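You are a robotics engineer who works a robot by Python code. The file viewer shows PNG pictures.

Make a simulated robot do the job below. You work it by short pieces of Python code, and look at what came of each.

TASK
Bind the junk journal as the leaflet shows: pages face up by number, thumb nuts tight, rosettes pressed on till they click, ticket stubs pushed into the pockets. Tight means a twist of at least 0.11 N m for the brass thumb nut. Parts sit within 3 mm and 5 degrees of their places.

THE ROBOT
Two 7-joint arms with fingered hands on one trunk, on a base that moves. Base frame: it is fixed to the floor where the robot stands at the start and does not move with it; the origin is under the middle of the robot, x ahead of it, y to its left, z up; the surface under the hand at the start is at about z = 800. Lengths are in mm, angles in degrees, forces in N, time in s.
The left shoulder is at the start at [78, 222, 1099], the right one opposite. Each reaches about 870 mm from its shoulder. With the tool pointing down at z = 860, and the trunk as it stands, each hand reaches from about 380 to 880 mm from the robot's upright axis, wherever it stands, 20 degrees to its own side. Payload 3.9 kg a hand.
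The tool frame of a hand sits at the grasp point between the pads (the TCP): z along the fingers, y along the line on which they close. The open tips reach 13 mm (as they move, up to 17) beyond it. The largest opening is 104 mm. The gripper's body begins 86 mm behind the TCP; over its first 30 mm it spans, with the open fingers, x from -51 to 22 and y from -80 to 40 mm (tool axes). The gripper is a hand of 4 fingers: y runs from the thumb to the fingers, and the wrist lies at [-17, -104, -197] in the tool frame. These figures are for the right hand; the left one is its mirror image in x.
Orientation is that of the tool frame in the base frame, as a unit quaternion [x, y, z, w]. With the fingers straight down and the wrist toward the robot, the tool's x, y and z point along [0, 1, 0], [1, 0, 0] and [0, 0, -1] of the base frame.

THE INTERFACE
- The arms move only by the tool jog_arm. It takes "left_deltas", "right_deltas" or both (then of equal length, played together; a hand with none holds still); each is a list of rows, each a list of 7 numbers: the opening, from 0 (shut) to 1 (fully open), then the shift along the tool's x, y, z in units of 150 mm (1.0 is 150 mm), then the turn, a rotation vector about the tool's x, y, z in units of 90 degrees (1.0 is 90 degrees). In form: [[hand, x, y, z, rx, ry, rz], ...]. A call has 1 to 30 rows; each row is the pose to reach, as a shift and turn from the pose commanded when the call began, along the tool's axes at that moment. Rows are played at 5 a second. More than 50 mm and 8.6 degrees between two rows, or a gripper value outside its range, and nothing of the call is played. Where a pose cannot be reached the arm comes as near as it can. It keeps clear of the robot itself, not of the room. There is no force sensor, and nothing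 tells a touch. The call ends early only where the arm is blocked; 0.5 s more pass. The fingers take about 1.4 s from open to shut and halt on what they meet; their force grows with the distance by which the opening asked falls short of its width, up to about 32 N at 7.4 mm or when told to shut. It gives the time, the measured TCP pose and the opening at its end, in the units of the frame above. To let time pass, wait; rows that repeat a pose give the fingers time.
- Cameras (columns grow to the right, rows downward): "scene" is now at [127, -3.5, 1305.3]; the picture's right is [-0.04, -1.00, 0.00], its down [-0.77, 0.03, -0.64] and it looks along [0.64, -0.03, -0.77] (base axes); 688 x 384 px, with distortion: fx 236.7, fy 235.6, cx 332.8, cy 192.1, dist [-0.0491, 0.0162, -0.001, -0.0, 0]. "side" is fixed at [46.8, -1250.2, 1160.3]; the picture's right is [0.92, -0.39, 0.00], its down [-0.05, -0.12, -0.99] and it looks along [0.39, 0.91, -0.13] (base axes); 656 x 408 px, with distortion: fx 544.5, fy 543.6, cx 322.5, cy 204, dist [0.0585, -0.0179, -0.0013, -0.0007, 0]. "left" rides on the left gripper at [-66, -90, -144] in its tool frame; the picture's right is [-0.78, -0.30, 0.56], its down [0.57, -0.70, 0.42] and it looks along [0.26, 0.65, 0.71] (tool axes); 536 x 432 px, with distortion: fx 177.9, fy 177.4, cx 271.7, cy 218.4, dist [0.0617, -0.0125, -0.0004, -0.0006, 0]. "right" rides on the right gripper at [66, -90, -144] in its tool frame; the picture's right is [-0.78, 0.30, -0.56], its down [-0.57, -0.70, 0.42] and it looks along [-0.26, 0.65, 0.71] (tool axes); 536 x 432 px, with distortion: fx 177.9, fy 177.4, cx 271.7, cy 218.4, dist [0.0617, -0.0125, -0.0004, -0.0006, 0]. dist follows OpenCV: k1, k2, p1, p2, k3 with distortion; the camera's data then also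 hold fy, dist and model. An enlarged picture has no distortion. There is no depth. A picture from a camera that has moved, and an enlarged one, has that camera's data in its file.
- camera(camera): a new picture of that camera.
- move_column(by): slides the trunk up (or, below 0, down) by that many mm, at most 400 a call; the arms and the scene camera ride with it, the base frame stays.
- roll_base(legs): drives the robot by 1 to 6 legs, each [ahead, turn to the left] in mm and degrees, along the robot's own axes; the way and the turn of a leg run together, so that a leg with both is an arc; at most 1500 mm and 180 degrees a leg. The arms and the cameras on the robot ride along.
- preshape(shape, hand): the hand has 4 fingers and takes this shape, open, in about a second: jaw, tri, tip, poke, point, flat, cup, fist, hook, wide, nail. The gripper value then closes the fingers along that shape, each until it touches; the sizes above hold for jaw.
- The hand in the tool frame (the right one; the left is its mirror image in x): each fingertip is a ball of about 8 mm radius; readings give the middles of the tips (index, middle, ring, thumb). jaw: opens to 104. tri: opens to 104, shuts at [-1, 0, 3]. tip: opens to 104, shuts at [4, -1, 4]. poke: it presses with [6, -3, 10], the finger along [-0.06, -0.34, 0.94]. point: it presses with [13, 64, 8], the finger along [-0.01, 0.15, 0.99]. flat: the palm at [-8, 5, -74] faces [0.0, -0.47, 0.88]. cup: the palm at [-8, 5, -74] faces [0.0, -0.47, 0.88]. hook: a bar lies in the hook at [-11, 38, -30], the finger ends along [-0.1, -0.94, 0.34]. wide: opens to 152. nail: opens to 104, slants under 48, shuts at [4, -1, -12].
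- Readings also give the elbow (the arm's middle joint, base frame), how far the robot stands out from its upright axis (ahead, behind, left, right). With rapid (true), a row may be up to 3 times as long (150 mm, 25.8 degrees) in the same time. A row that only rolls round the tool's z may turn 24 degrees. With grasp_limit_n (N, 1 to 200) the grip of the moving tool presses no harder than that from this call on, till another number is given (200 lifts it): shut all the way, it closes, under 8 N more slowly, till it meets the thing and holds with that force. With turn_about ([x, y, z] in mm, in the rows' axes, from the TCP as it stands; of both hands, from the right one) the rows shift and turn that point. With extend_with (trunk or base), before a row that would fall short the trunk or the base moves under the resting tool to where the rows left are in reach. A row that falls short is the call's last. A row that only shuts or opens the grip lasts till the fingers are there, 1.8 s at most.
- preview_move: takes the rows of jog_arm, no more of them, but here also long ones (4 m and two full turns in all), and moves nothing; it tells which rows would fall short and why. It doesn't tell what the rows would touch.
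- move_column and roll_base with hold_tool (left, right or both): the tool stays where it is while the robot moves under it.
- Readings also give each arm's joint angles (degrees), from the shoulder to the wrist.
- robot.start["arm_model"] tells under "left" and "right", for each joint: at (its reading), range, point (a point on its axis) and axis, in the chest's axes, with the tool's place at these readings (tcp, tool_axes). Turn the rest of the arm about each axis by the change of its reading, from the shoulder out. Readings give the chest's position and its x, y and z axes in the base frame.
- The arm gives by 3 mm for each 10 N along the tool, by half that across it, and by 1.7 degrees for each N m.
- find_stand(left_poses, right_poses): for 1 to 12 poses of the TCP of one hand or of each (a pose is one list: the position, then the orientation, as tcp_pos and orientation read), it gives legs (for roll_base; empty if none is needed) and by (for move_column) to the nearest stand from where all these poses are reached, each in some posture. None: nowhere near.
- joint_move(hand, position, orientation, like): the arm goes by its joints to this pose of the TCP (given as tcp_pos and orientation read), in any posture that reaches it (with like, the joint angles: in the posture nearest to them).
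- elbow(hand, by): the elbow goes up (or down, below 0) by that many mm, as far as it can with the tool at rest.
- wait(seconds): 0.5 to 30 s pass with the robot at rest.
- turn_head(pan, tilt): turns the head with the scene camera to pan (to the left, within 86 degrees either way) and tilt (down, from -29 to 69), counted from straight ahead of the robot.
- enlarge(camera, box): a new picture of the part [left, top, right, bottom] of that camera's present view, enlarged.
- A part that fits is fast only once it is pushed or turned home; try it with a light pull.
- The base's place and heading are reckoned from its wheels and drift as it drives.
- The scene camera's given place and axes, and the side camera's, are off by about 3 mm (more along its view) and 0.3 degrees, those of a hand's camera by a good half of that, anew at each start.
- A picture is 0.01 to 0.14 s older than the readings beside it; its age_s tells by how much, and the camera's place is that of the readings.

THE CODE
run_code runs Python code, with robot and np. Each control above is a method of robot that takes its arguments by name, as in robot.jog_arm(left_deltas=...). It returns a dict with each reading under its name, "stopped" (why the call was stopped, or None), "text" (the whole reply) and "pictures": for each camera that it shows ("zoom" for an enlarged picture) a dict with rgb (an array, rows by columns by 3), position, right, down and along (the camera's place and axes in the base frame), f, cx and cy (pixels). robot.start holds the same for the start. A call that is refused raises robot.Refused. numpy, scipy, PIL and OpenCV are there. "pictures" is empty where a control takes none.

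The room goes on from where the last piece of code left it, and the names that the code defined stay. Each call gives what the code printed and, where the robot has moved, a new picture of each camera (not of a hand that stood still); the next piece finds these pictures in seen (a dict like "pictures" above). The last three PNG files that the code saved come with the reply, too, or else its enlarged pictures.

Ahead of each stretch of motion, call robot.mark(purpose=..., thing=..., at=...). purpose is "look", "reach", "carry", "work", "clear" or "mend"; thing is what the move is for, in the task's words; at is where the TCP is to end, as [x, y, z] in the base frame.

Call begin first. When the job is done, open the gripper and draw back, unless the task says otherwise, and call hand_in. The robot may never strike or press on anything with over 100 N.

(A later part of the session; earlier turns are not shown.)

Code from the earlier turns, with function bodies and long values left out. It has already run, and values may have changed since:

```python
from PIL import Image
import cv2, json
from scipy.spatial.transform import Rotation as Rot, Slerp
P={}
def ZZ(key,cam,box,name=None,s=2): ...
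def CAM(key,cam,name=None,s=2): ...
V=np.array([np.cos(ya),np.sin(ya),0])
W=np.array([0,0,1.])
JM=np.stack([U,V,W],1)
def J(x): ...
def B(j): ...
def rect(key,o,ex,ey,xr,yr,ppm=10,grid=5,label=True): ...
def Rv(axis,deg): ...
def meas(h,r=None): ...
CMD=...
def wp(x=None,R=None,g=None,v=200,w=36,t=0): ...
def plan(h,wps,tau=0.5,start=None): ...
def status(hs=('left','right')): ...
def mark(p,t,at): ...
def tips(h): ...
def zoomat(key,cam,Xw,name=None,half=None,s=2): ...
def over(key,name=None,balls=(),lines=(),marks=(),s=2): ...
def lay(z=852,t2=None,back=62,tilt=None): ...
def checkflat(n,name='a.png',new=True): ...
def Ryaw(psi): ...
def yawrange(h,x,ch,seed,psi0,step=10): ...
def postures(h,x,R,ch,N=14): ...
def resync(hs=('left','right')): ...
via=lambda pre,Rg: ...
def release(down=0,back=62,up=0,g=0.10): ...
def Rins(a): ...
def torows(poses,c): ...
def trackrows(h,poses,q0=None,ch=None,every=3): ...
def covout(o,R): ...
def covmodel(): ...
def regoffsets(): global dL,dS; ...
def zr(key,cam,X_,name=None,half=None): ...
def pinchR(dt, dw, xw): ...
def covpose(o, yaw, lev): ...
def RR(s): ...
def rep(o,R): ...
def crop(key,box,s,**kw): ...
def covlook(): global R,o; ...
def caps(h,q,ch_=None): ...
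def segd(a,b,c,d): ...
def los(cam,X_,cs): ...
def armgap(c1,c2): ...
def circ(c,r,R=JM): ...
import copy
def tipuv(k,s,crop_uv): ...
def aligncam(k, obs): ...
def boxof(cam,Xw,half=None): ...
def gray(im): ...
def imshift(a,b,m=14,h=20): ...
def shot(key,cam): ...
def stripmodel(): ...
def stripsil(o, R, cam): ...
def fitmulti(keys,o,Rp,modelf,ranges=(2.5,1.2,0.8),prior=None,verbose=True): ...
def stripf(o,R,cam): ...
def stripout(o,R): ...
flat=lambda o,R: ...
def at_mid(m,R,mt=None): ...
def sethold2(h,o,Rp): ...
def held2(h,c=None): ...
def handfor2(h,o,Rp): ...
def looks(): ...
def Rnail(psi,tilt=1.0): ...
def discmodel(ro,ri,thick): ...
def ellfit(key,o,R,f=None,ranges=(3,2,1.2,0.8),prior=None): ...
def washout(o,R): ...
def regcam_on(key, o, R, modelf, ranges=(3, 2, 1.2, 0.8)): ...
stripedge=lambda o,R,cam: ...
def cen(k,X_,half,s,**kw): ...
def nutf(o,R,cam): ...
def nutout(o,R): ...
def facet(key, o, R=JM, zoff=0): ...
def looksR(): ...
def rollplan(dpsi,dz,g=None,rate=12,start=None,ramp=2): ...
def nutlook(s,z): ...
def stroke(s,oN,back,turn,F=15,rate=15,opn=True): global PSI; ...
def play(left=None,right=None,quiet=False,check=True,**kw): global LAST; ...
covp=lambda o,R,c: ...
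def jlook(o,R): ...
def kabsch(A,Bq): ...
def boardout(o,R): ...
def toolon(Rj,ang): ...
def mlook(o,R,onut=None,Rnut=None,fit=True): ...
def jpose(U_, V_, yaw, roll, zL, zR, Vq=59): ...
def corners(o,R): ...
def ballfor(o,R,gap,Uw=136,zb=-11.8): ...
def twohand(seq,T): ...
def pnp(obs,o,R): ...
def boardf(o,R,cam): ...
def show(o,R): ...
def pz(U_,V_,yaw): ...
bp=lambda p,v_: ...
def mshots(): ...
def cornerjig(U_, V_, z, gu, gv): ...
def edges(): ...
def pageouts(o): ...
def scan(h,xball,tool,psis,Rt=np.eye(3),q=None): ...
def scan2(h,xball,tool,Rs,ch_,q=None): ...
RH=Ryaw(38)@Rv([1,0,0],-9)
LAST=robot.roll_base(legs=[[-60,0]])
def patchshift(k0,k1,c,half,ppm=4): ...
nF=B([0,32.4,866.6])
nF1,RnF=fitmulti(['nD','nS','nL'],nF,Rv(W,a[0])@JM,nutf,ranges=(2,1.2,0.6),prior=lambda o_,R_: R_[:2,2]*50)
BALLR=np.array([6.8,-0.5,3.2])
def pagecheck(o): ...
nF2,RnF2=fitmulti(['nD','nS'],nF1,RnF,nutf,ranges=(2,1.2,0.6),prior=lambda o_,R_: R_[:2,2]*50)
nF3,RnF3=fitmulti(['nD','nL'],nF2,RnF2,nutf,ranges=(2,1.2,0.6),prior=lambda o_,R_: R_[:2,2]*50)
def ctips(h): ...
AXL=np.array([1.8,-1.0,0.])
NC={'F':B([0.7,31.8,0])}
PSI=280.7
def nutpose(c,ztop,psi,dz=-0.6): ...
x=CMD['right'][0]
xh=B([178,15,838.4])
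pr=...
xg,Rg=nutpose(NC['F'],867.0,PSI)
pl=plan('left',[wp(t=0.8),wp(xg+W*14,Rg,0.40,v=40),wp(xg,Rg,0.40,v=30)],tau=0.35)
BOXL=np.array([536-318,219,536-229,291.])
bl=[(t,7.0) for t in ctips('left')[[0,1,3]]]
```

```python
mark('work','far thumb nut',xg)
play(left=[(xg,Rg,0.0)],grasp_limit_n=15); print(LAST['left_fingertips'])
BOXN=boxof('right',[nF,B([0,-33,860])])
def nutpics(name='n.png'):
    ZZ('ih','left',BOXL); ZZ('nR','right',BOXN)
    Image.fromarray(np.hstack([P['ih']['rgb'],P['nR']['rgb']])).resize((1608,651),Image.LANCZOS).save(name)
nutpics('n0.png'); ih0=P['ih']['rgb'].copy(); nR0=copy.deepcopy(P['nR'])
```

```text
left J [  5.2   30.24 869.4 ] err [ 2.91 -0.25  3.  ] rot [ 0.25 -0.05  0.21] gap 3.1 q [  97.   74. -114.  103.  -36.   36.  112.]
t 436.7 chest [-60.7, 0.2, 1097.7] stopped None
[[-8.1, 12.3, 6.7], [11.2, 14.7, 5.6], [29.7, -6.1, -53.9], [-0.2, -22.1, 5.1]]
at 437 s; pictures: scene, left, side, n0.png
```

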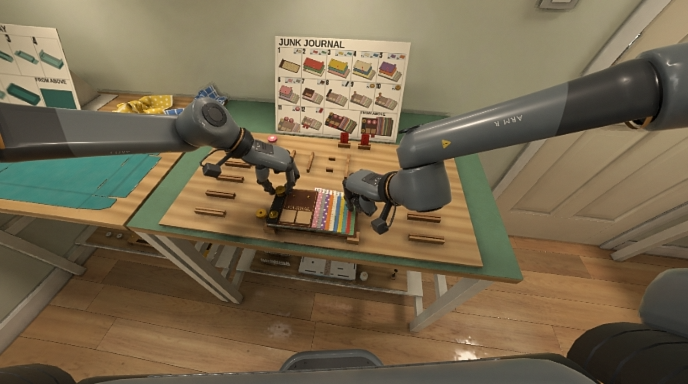

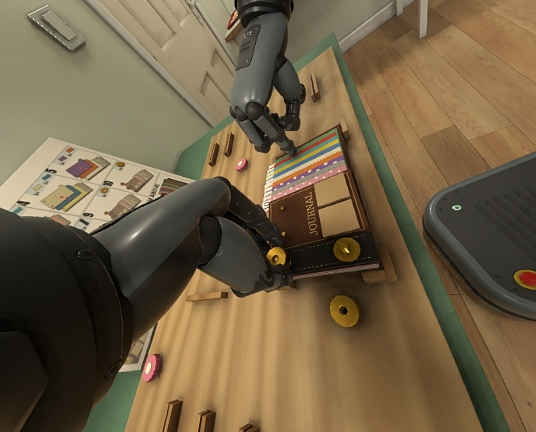

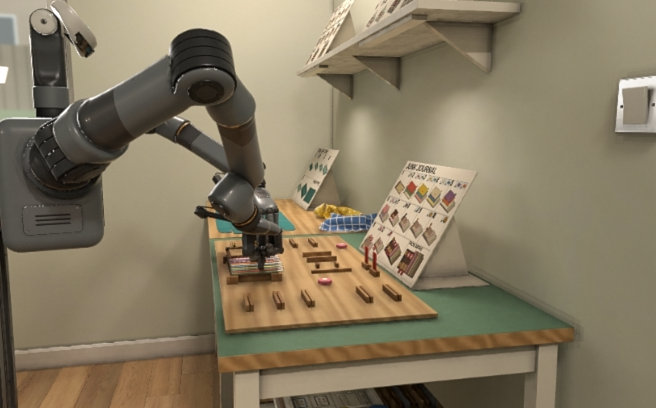

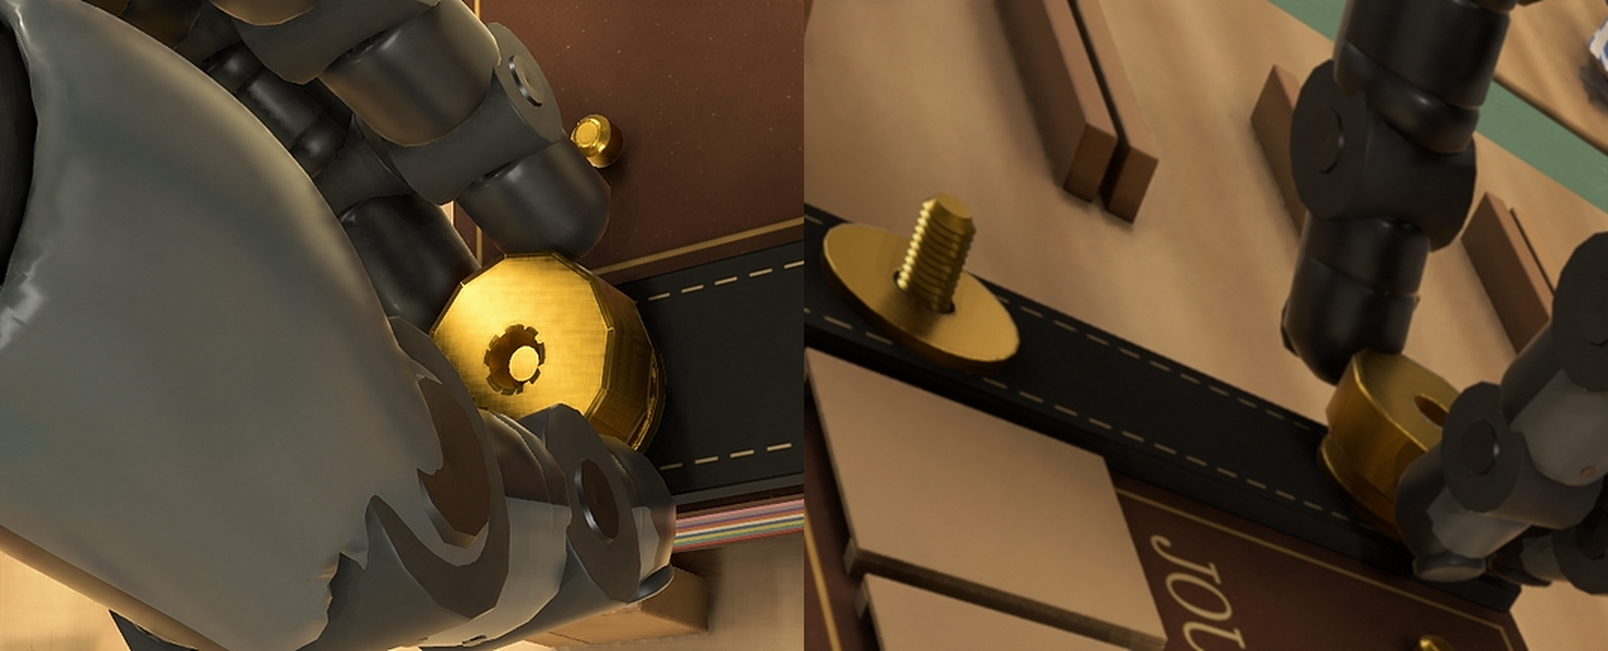

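```python
print(LAST['text'][:300]); LAST=robot.wait(seconds=0.5); status(); print(LAST['left_fingertips'],LAST['right_fingertips']); nutpics('n1.png')
```

```text
clock: 436.7
left_tcp_pos: [446.9, 105.8, 869.4]
left_orientation: [0.995, 0.095, 0.002, 0.001]
left_finger_gap: 3.1
left_shape: tri
left_fingertips: [[-8.1, 12.3, 6.7], [11.2, 14.7, 5.6], [29.7, -6.1, -53.9], [-0.2, -22.1, 5.1]]
left_joint angles: [97.4, 74.2, -114.4, 103.3, -36.0, 36.4, 112.4]
lef
left J [  6.05  30.61 870.4 ] err [3.76 0.11 4.  ] rot [ 0.36 -0.01  0.21] gap 0.0 q [  98.   74. -114.  103.  -36.   36.  112.]
right J [184.67  20.7  844.3 ] err [2.18 0.59 2.66] rot [ 0.3  -0.01 -0.17] gap 0.0 q [ 114.   70. -121.  128. -137.   26. -104.]
t 437.2 chest [-59.4, -1.0, 1097.4] stopped None
[[-8.3, 12.4, 5.7], [10.9, 12.6, 8.0], [29.7, -6.1, -53.9], [1.7, -24.2, 5.7]] [[6.2, -2.9, 2.5], [-10.8, -4.2, -46.1], [-29.9, -7.3, -54.1], [7.2, -4.1, -40.1]]
at 437 s; pictures: scene, left, side, n1.png
```

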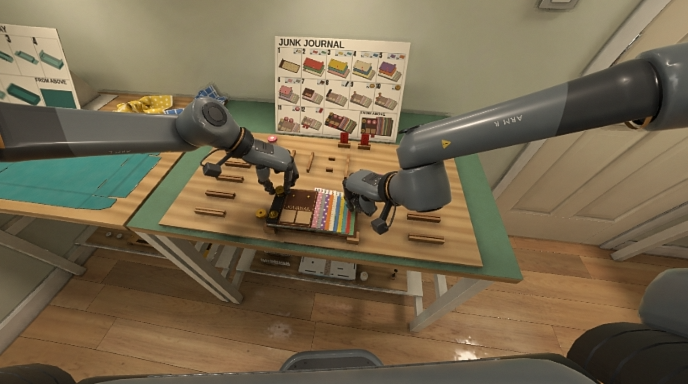

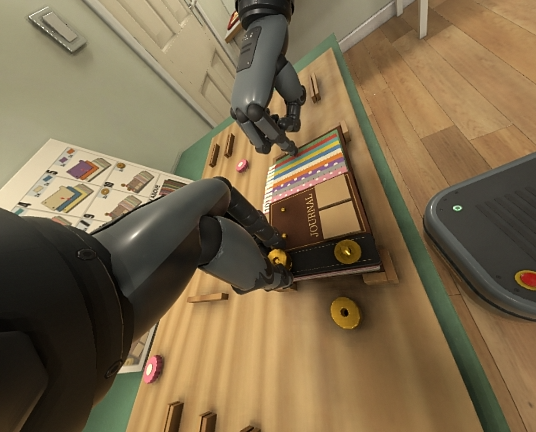

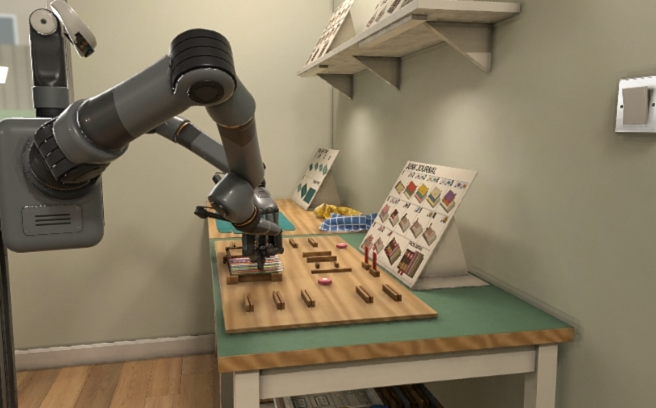

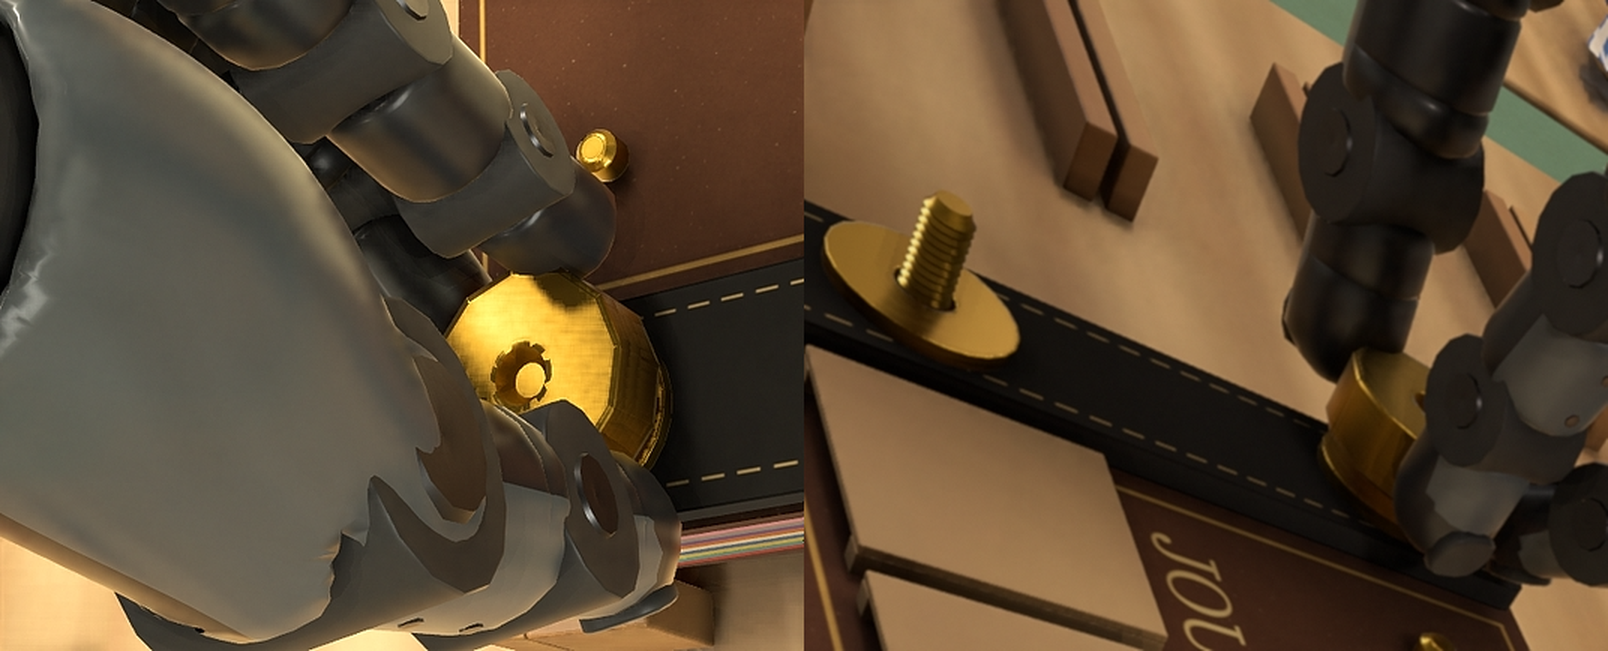

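```python
play(left=[(xg,Rg,0.16)]); print(LAST['left_fingertips'])
LAST=robot.wait(seconds=0.5); status(); print(LAST['left_fingertips'],LAST['right_fingertips']); nutpics('n1.png')
```

```text
left J [  0.78  29.91 866.2 ] err [-1.51 -0.58 -0.2 ] rot [-0.11 -0.03  0.08] gap 17.3 q [  97.   74. -115.  103.  -36.   36.  112.]
t 438.5 chest [-60.3, -0.2, 1097.6] stopped None
[[-7.7, 16.6, 4.0], [11.2, 17.9, 5.5], [29.7, -6.1, -53.9], [-0.5, -20.0, 3.5]]
left J [  1.14  30.18 866.3 ] err [-1.15 -0.31 -0.1 ] rot [-0.11 -0.03  0.08] gap 17.3 q [  97.   74. -115.  103.  -36.   36.  112.]
right J [184.05  19.67 842.7 ] err [ 1.57 -0.45  1.06] rot [ 0.23 -0.23 -0.28] gap 0.0 q [ 114.   70. -121.  128. -137.   26. -104.]
t 439.0 chest [-60.1, -0.1, 1097.6] stopped None
[[-7.7, 16.6, 4.0], [11.2, 17.9, 5.5], [29.7, -6.1, -53.9], [-0.5, -20.0, 3.5]] [[6.1, -7.5, 0.2], [-10.8, -4.2, -46.1], [-29.9, -7.3, -54.1], [7.2, -4.1, -40.1]]
at 439 s; pictures: scene, left, side, n1.png
```

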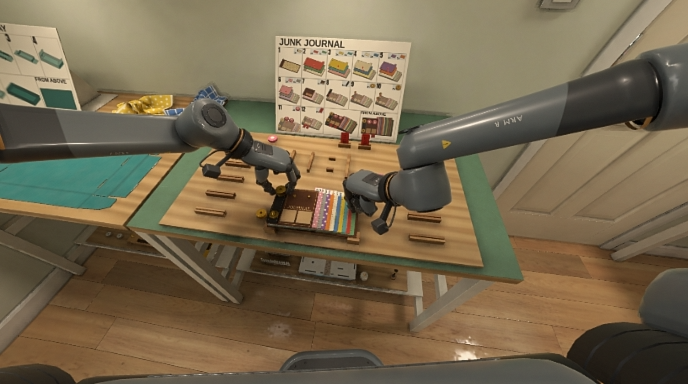

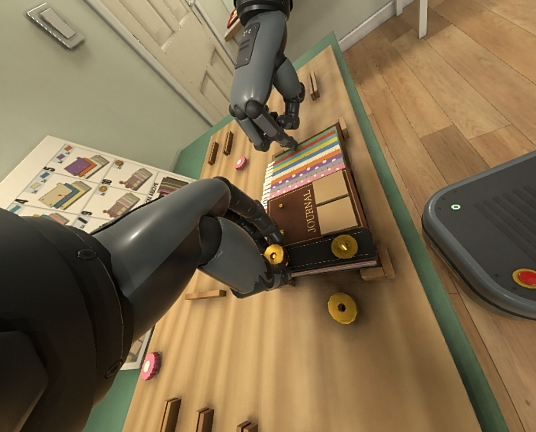

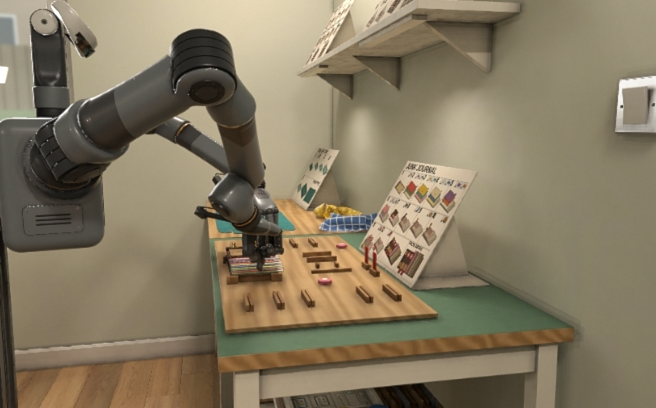

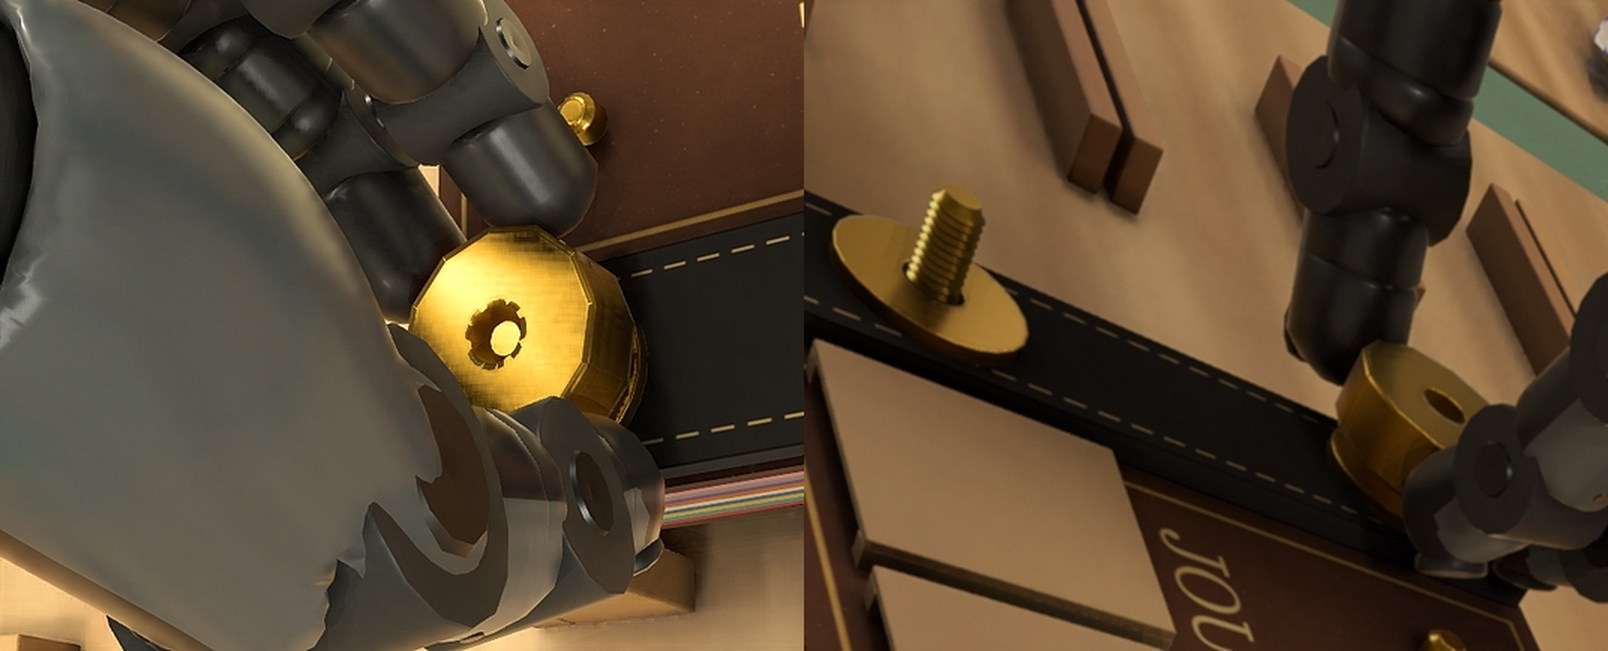

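```python
def rollL(dpsi,dz,g=None,rate=14,start=None,ramp=2):
    x0,R0,g0=start or CMD['left']; g=g0 if g is None else g; c=x0+R0@AXL
    n=int(np.ceil(abs(dpsi)/rate))+ramp; w=np.minimum(1,np.minimum(np.arange(1,n+1),np.arange(n,0,-1))/(ramp+1)); s=np.cumsum(w)/w.sum()
    return [(c-(R0@Rv([0,0,1],-dpsi*k))@AXL+np.array([0,0,dz*k]),R0@Rv([0,0,1],-dpsi*k),g) for k in s]
play(left=[(xg,Rg,0.125)]); print(LAST['left_fingertips']); nutpics('n0.png')
play(left=rollL(-150,-150/360)); PSI-=150; print(LAST['left_fingertips'],LAST['right_fingertips']); nutpics('n1.png')
```

```text
left J [  1.75  30.19 866.8 ] err [-0.54 -0.3   0.4 ] rot [-0.11 -0.03  0.08] gap 15.9 q [  97.   74. -114.  103.  -36.   36.  112.]
t 440.1 chest [-60.4, -0.2, 1097.6] stopped None
[[-8.4, 16.2, 4.1], [11.5, 16.9, 4.0], [30.3, -7.1, -59.9], [0.0, -19.8, 2.7]]
left J [ -1.33  28.69 866.8 ] err [ 0.01 -3.45  0.82] rot [-0.1  -0.06  0.77] gap 13.0 q [ 101.   38. -108.   73.  -65.  104.   -3.]
t 443.2 chest [-60.6, -0.7, 1098.0] stopped None
[[-8.4, 16.2, 4.1], [11.0, 12.2, 2.8], [30.7, -5.4, -63.0], [-15.3, -14.6, 3.3]] [[6.9, 0.9, 2.8], [-10.8, -4.2, -46.1], [-29.9, -7.3, -54.1], [5.7, -5.8, -38.3]]
at 443 s; pictures: scene, left, side, n0.png, n1.png
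```

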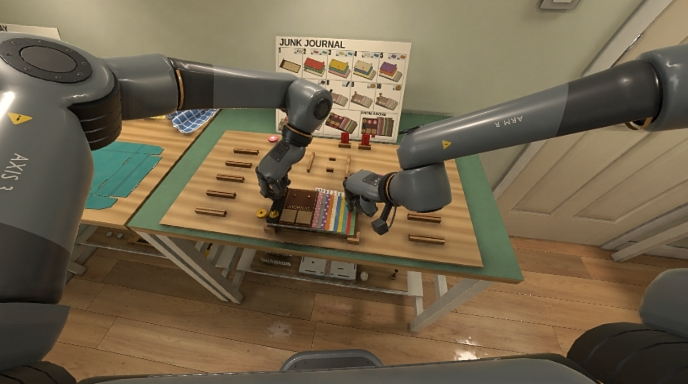

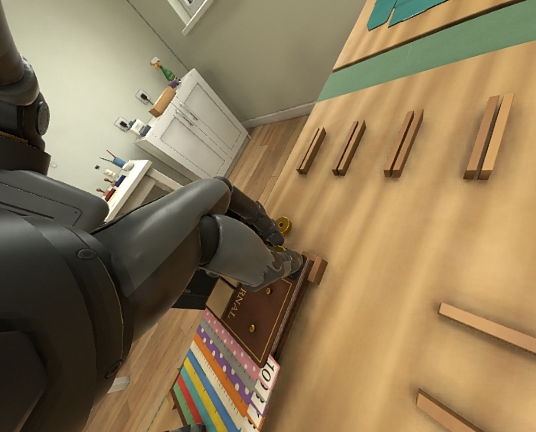

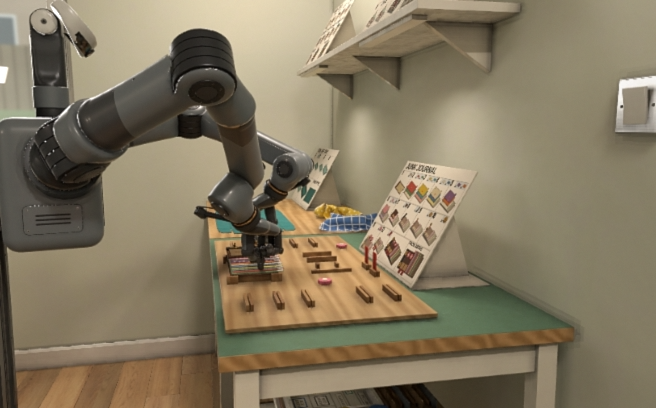

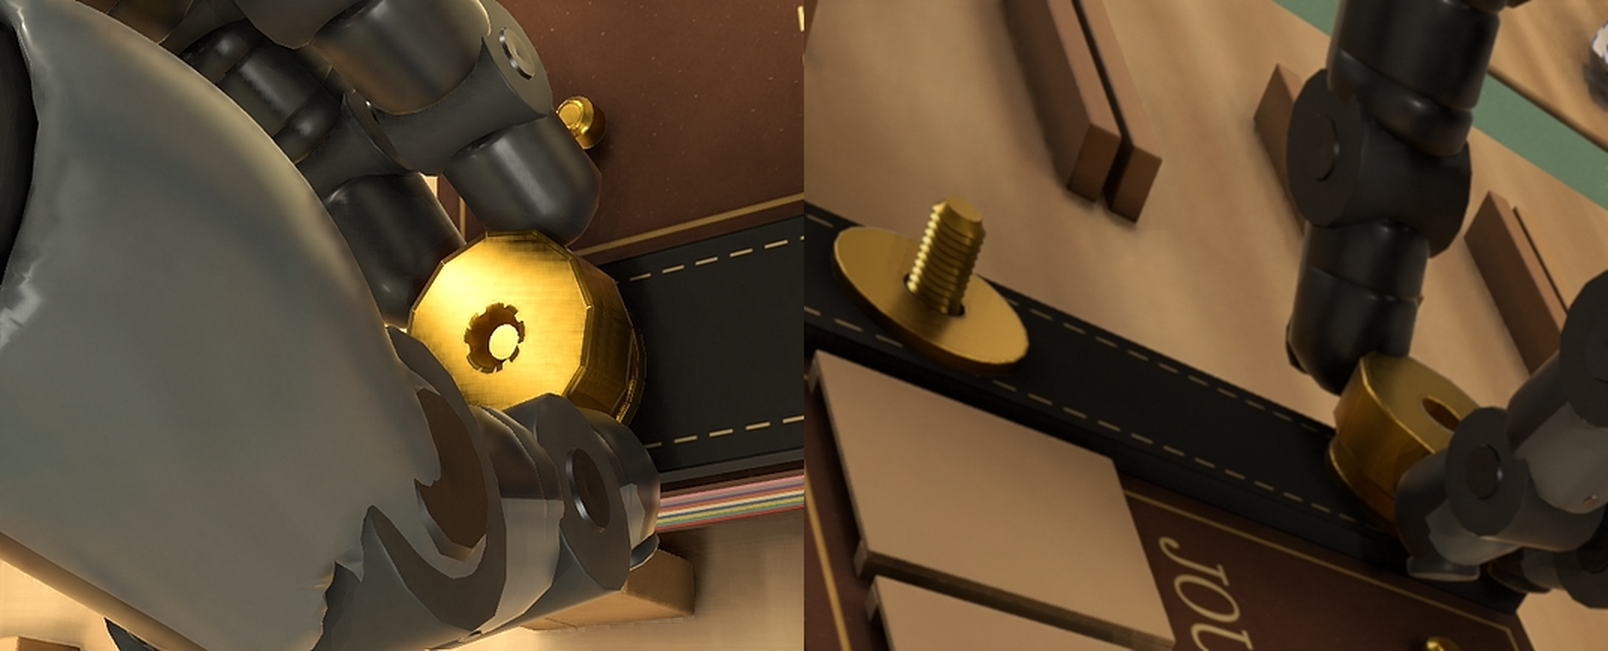

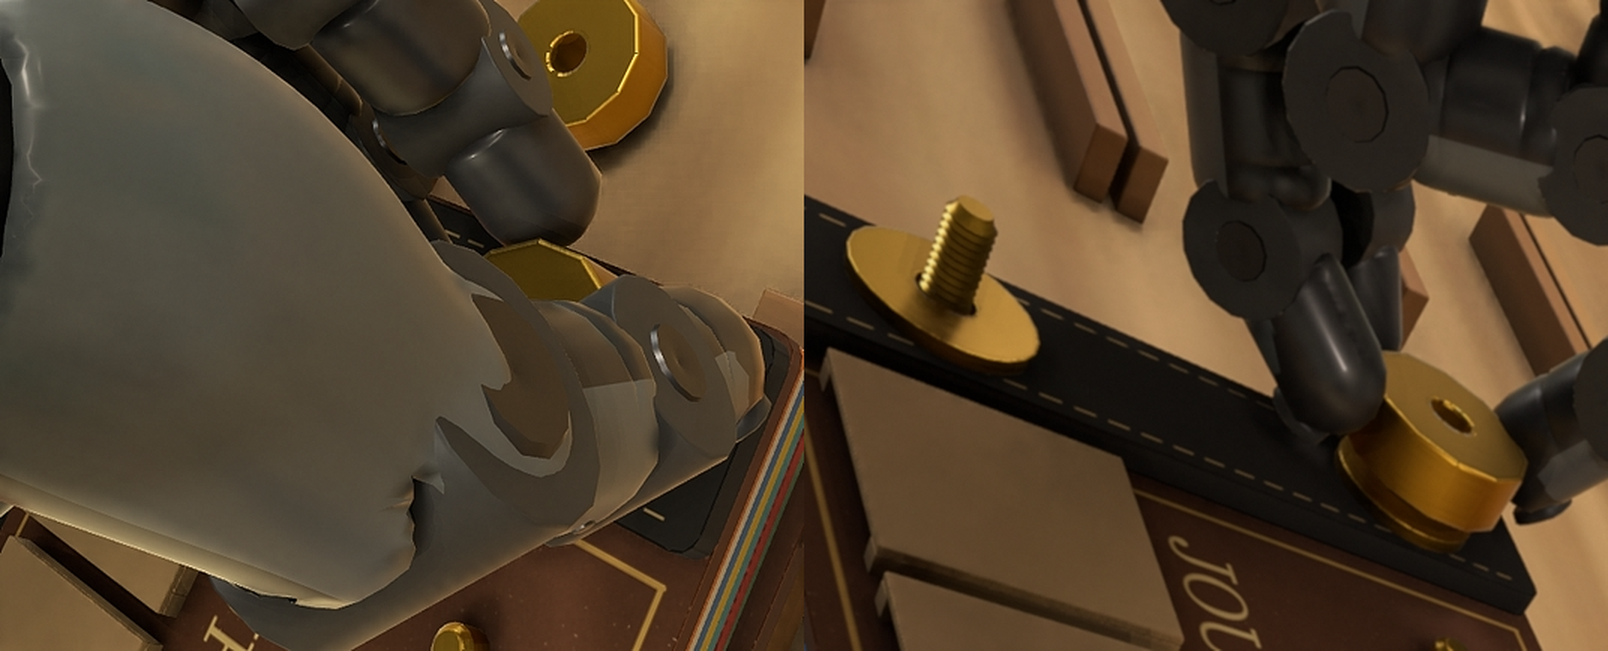

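```python
CAM('la','left'); ZZ('la2','left',np.array([300,40,520,217.])); ZZ('la3','left',np.array([160,255,380,432.])); zr('sa','scene',[nF+W*15]); Ra_=meas('left'); nRa=copy.deepcopy(P['nR'])
x0,R0,_=CMD['left']; play(left=[(x0,R0,0.38)]); print(LAST['left_fingertips'])
CAM('lb','left'); ZZ('lb2','left',np.array([300,40,520,217.])); ZZ('lb3','left',np.array([160,255,380,432.])); Rb_=meas('left'); nutpics('n1.png')
print(JM.T@(Ra_[0]-Rb_[0]),np.degrees(JM.T@Rot.from_matrix(Ra_[1]@Rb_[1].T).as_rotvec()))
Image.fromarray(np.hstack([P['la2']['rgb'],P['la3']['rgb']])).save('a.png')
```

```text
left J [ -1.42  30.81 866.1 ] err [-0.09 -1.33  0.12] rot [ 0.1   0.06 -0.1 ] gap 37.9 q [ 101.   38. -109.   73.  -66.  104.   -3.]
t 444.5 chest [-60.3, -0.3, 1097.9] stopped None
[[-8.5, 27.8, 4.3], [11.1, 28.0, 3.8], [29.6, -7.1, -54.2], [0.1, -29.6, 3.0]]
[ 0.1  -2.12  0.7 ] [-0.2  -0.12  0.87]
at 444 s; pictures: scene, left, side, n1.png, a.png
```

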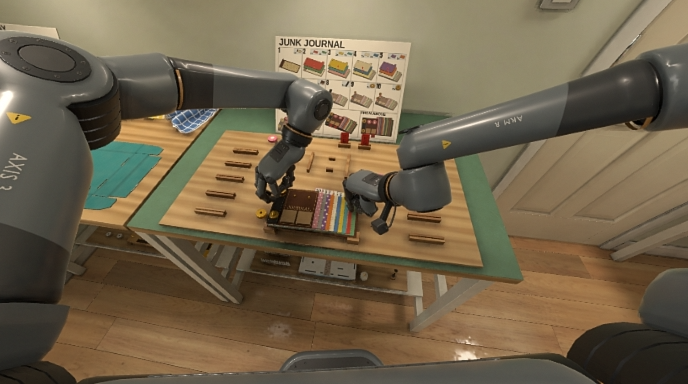

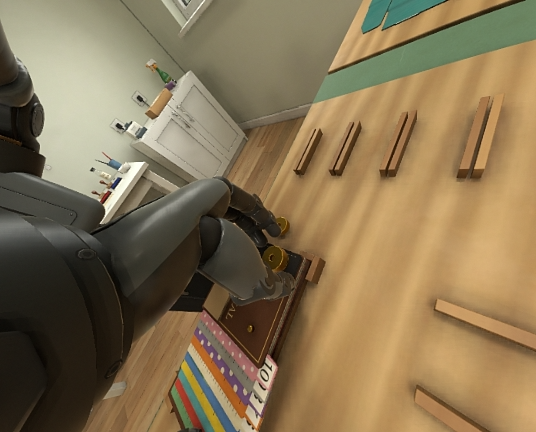

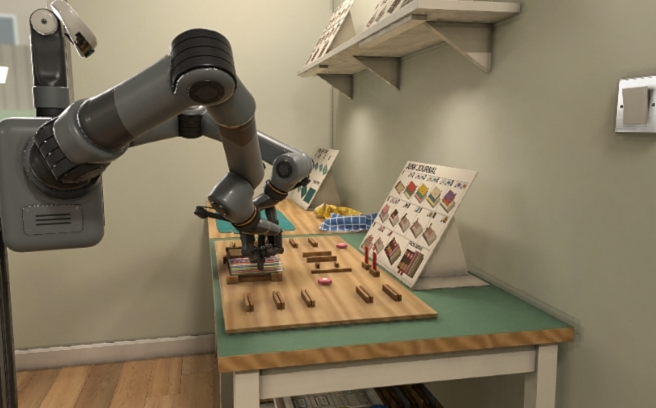

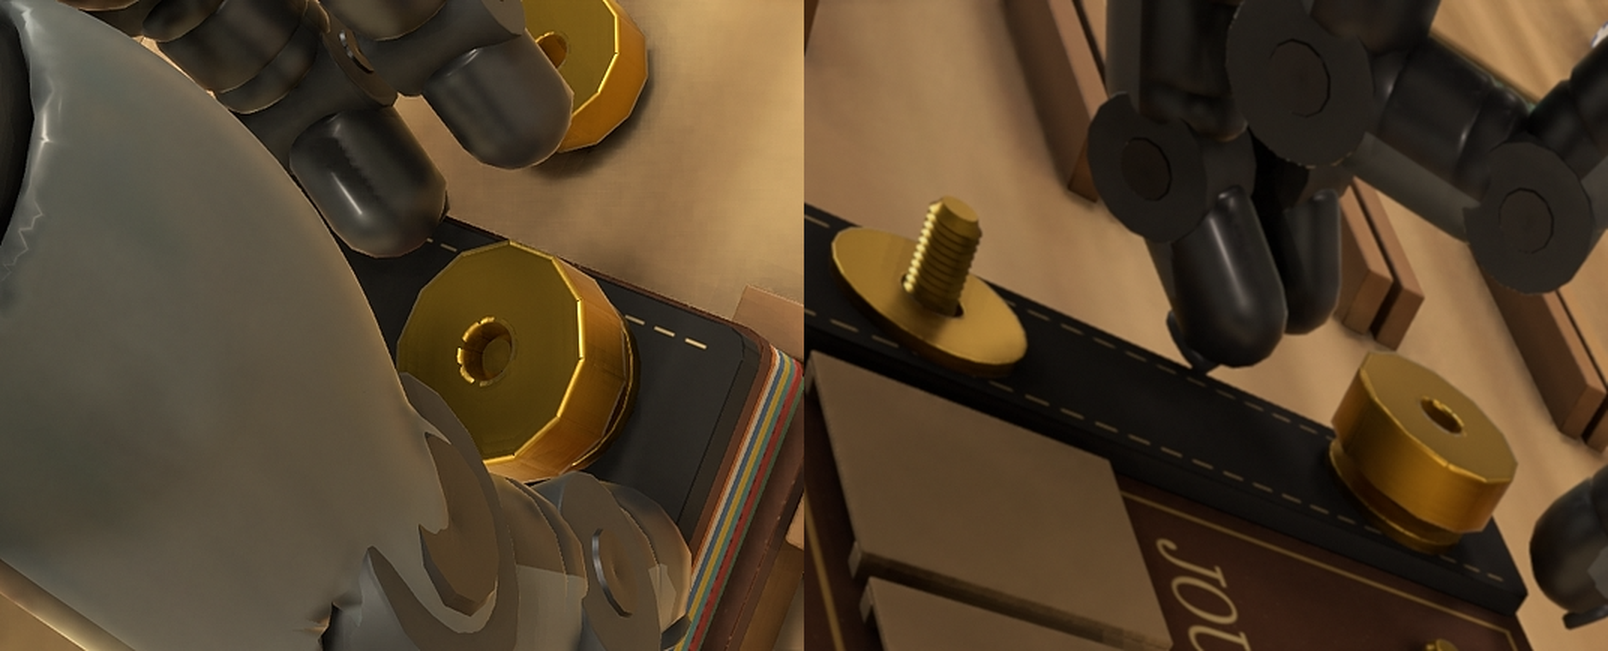

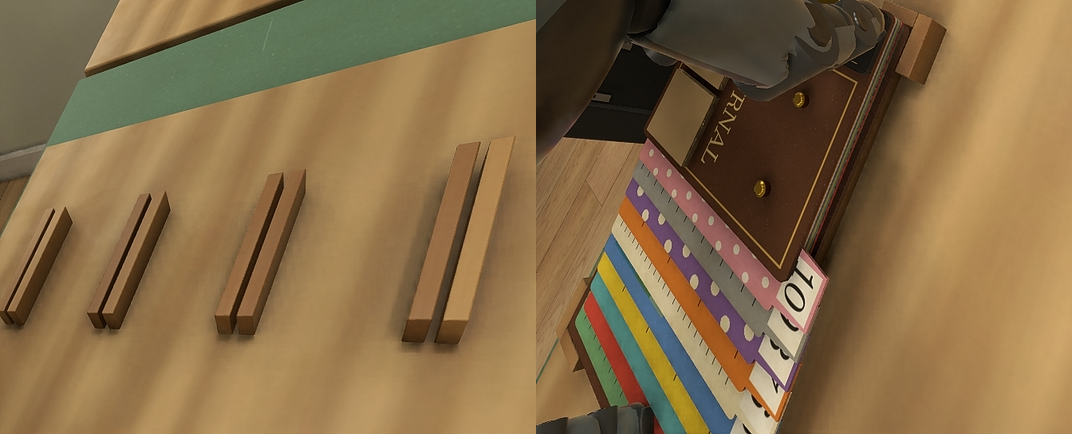

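```python
print([k for k in P.keys()])
a=rect('nD',B([0.7,31.8,0])*[1,1,0]+[0,0,0],np.cross(W,-P['nD']['along']*[1,1,0])/np.linalg.norm(P['nD']['along'][:2]),W,(-20,20),(845,872),ppm=24,grid=0)
c=B([0.7,31.8,853.5]); ls=[circ(B([0.7,31.8,z]),r_,JM) for z,r_ in ((853.5,12),(858.5,12.6))]
im=cen('nD',B([0.7,31.8,858]),420,10); im2=cen('nR',B([0.7,31.8,858]),420,4)
Image.fromarray(np.hstack([im,im2])).save('n.png')
print(facet('ih',B([0.7,31.8,867])))
o_,R_=fitmulti(['ih'],B([0.7,31.8,867]),Rv(W,21)@JM,nutf,ranges=(2.5,1.5,1.0,0.6),prior=lambda o_,R_: np.r_[R_[:2,2]*100,(J(o_)[2]-867)*5]); print(J(o_),np.degrees(Rot.from_matrix(JM.T@R_).as_rotvec()),facet('ih',o_))
over('ih','l.png',lines=nutout(o_,R_))
```

```text
['s1', 's2', 's3', 's4', 'd1', 'd2', 'l1', 'l2', 'r1', 'dh', 'sh', 'sh2', 'l3', 'r2', 'd3', 't1', 't2', 't3', 'lf', 'lfd', 't4', 't5', 't6', '_full', 'a', 'b', 'c', 'refL', 'refS', 'S', 'L', 'Rr', 'D', 'G', 'G2', 'w2a', 'S2', 'S3', 'CR', 'CL', 'CD', 'fS', 'fL', 'fD', 'S0', 'L0', 'S4', 'sc', 'ri', 'le', 'cS', 'cL', 'cR', 'cD', 'sS', 'sL', 'sD', 'tS', 'tR', 'tD', 'w1scene', 'w1left', 'w1side', 'w2scene', 'w2left', 'w2side', 'nAscene', 'nAleft', 'nAside', 'nBscene', 'nBleft', 'nBside', 'rRscene', 'rRleft', 'rRside', 'rLscene', 'rLleft', 'rLside', 'sR', 'sD0', 'sR0', 'sL0', 'tL', 'sS0', 'nD', 'nL', 'nS', 'nAL', 'nAS', 'ih0', 'ih', 'ih1', 'mS', 'mD', 'mL', 'mL2', 'hL', 'R', 'nR', 'eR', 'eL', 'pS', 'pD', 'b0', 'b0L', 'b0R', 'b0C', 'b1L', 'b1R', 'b1C', 'pR', 'pL', 'la', 'la2', 'la3', 'sa', 'lb', 'lb2', 'lb3']
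(np.float64(26.89486688680813), np.float64(0.2264821457753664), np.int64(75))
 fit [('ih', 54, 0.22)]
[  0.52  29.34 867.  ] [-0.01  0.02 10.33] (np.float64(29.18045079986426), np.float64(0.14363898998511782), np.int64(103))
at 444 s; pictures: n.png, l.png
```

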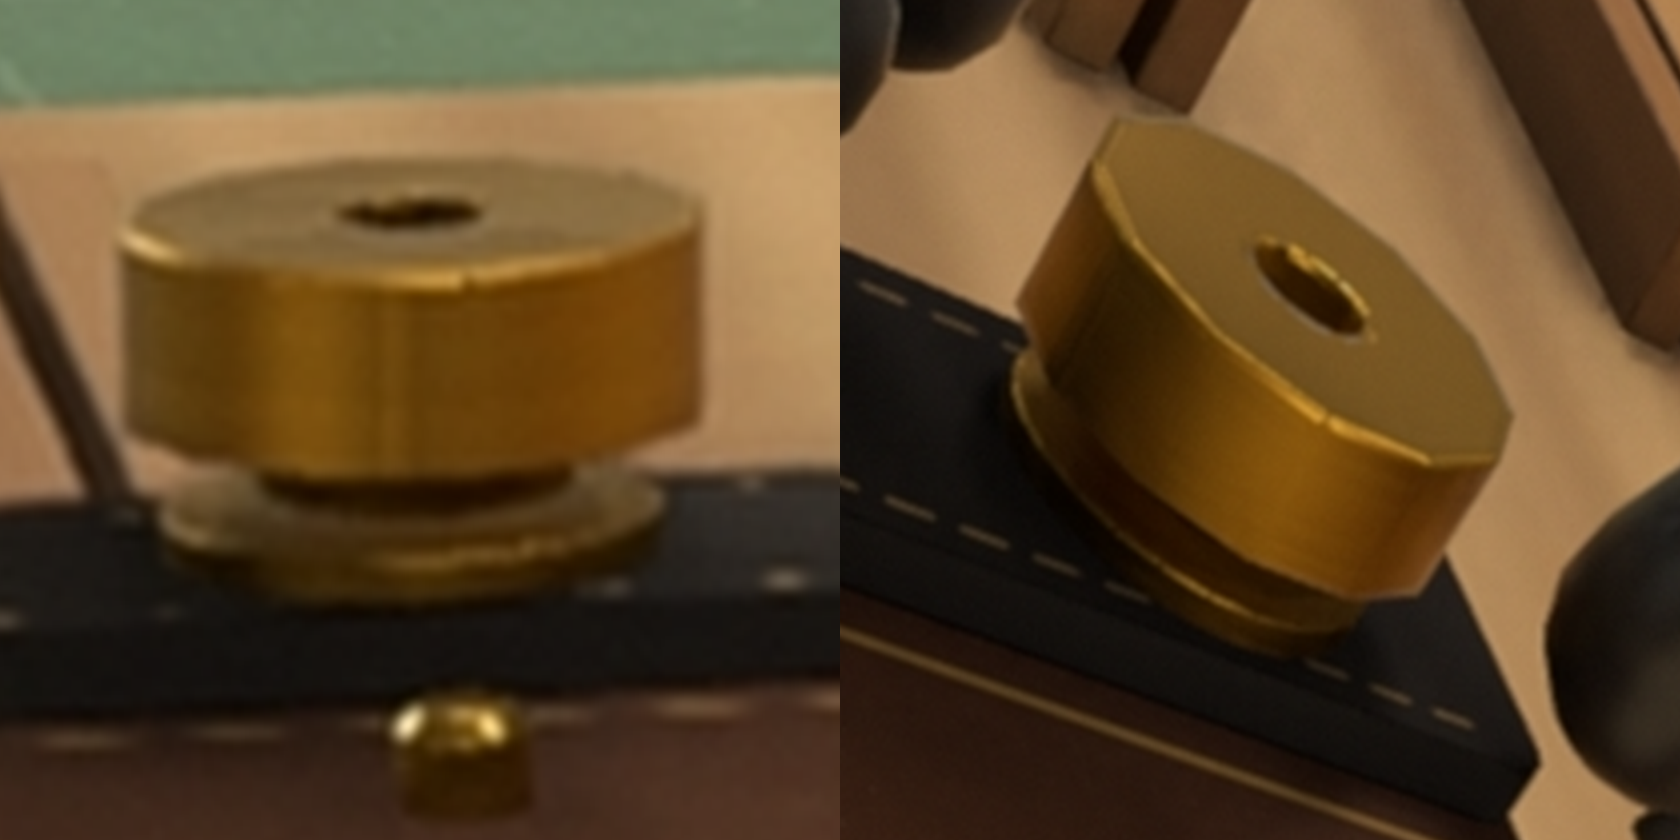

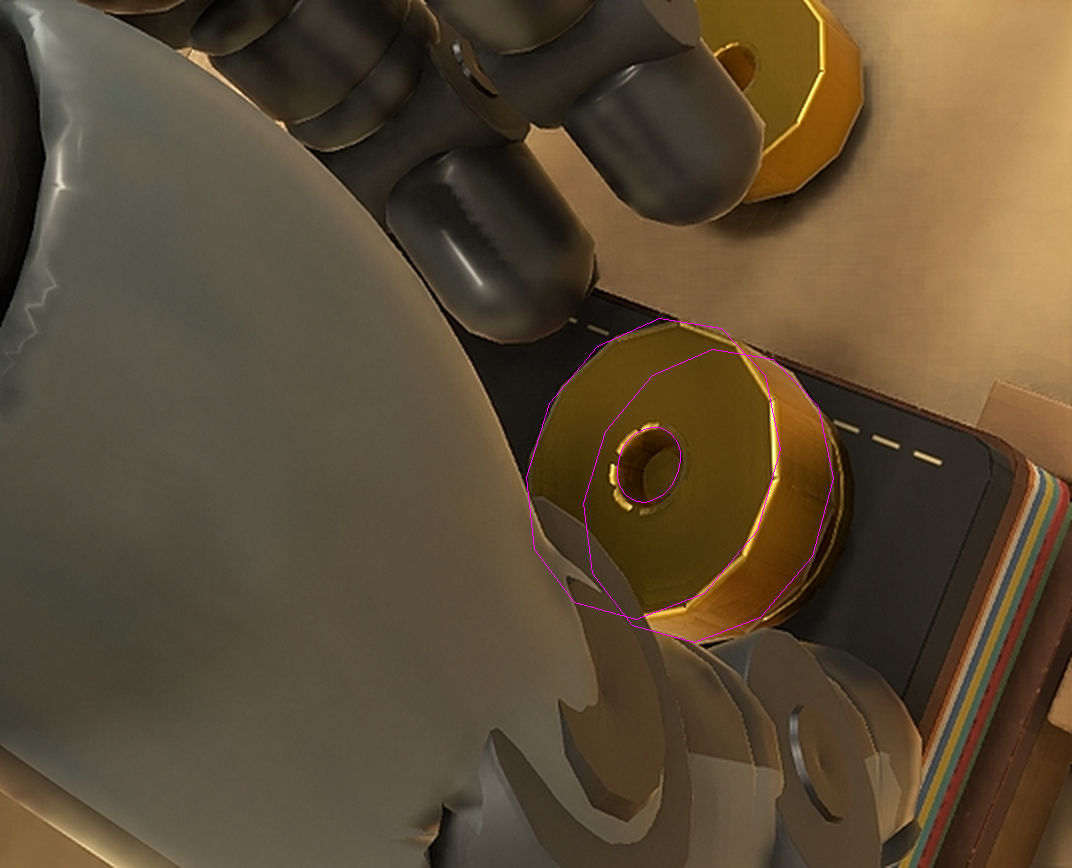

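```python
def align2(a,b,mask):
    ga=np.log(cv2.GaussianBlur(a.astype(np.float32).mean(2),(0,0),1.0)+10); gb=np.log(cv2.GaussianBlur(b.astype(np.float32).mean(2),(0,0),1.0)+10)
    sh,n,sp=imshift(a,b); M=np.array([[1,0,sh[0]],[0,1,sh[1]]],np.float32)
    cc,M=cv2.findTransformECC(ga,gb,M,cv2.MOTION_EUCLIDEAN,(3,200,1e-7),mask,1)
    return cv2.warpAffine(b,M,(a.shape[1],a.shape[0]),flags=cv2.INTER_CUBIC|cv2.WARP_INVERSE_MAP),cc,M
mask=np.zeros(nR0['rgb'].shape[:2],np.uint8); cv2.fillPoly(mask,[np.array([[10,150],[60,130],[130,130],[150,215],[330,320],[340,400],[300,425],[10,425]])],1)
b2,cc,M=align2(nR0['rgb'],P['nR']['rgb'],mask); print(cc,M)
def z4(im): 
    im=cv2.resize(im[215:385,330:500],None,fx=5,fy=5,interpolation=cv2.INTER_CUBIC); im=(255*(im/255.)**0.6).astype(np.uint8)
    for g in range(0,850,50): im[g,:]=(im[g,:]*0.6+np.array([0,100,100])).astype(np.uint8); im[:,g]=(im[:,g]*0.6+np.array([0,100,100])).astype(np.uint8)
    return im
Image.fromarray(np.hstack([z4(nR0['rgb']),z4(b2)])).save('n.png')
```

```text
0.9517305081576873 [[ 1.   -0.    4.25]
 [ 0.    1.    2.02]]
at 444 s; pictures: n.png
```

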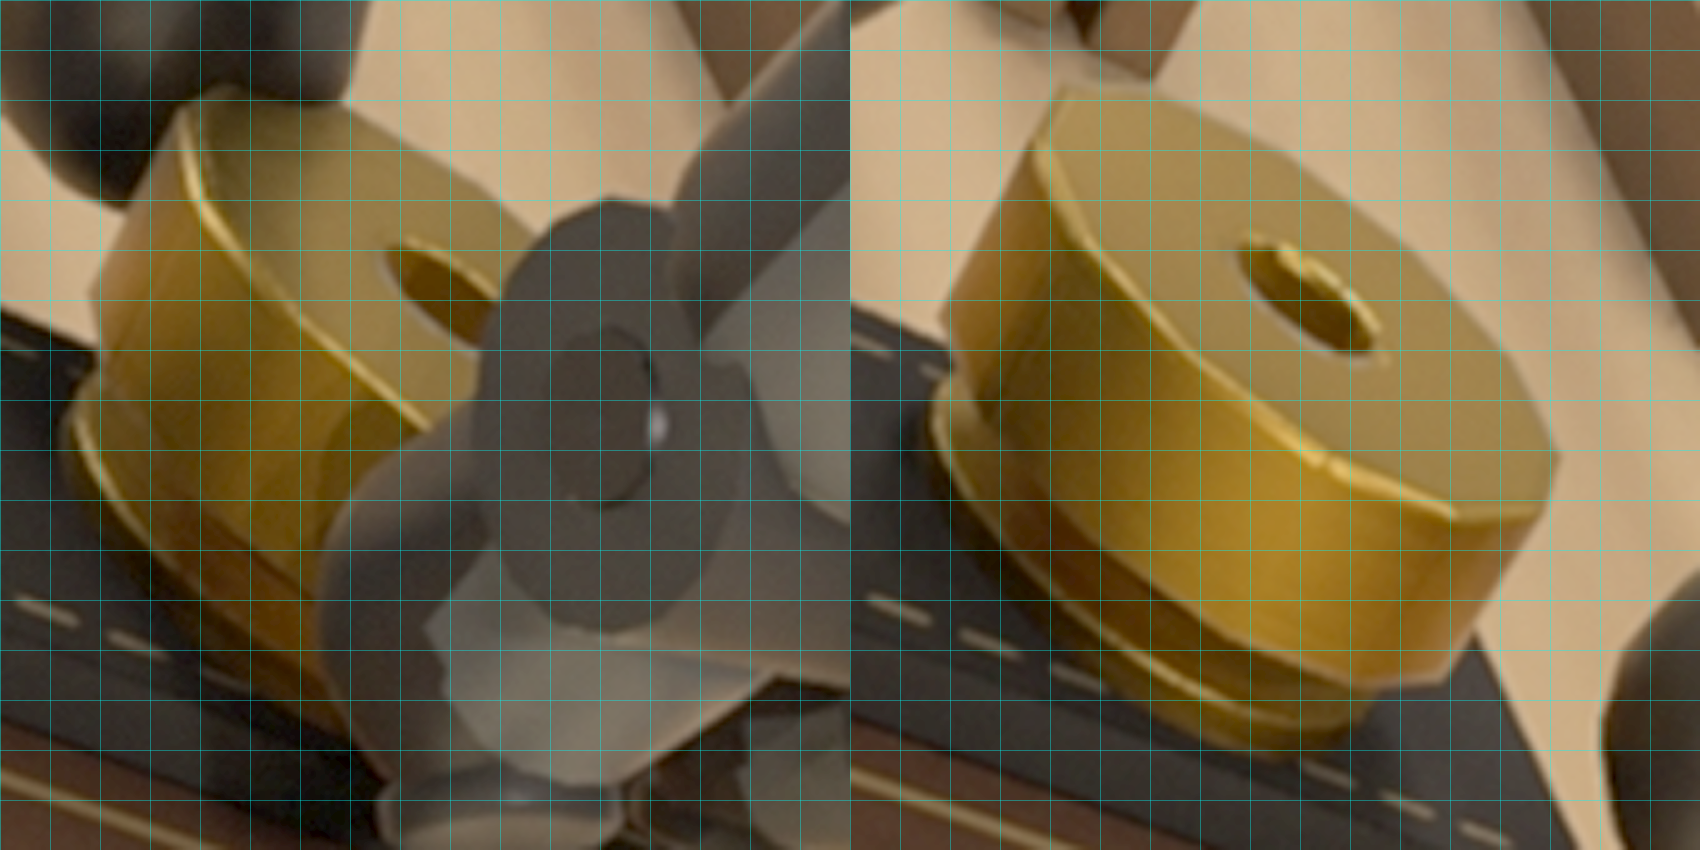

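```python
pagecheck(B([0,-0.6,847.8]))
nA=B([-44.3,-14.7,824]); zoomat('aL','left',[nA]); zr('aS','scene',[nA]); zoomat('aD','side',[nA,B([0,-33,865])])
print(facet('aS',nA))
pr_=lambda o_,R_: np.r_[R_[:2,2]*100,(J(o_)[2]-824)*5]
nA1,RA=fitmulti(['aS'],nA,Rv(W,facet('aS',nA)[0])@JM,nutf,ranges=(2,1.2,0.6),prior=pr_); print(J(nA1),facet('aS',nA1),np.degrees(Rot.from_matrix(JM.T@RA).as_rotvec()))
Image.fromarray(np.hstack([cen(k,nA1,250,3,lines=nutout(nA1,RA)) for k in ('aS','aL','aD')])).save('n.png')
```

```text
(np.float64(25.366643705103883), np.float64(0.08685077440226877), np.int64(112))
 fit [('aS', 53, 0.04)]
[-43.16 -15.47 824.  ] (np.float64(0.12510136181406217), np.float64(0.12309567629633683), np.int64(118)) [-0.01 -0.   29.38]
at 444 s; pictures: s.png, d.png, n.png
```

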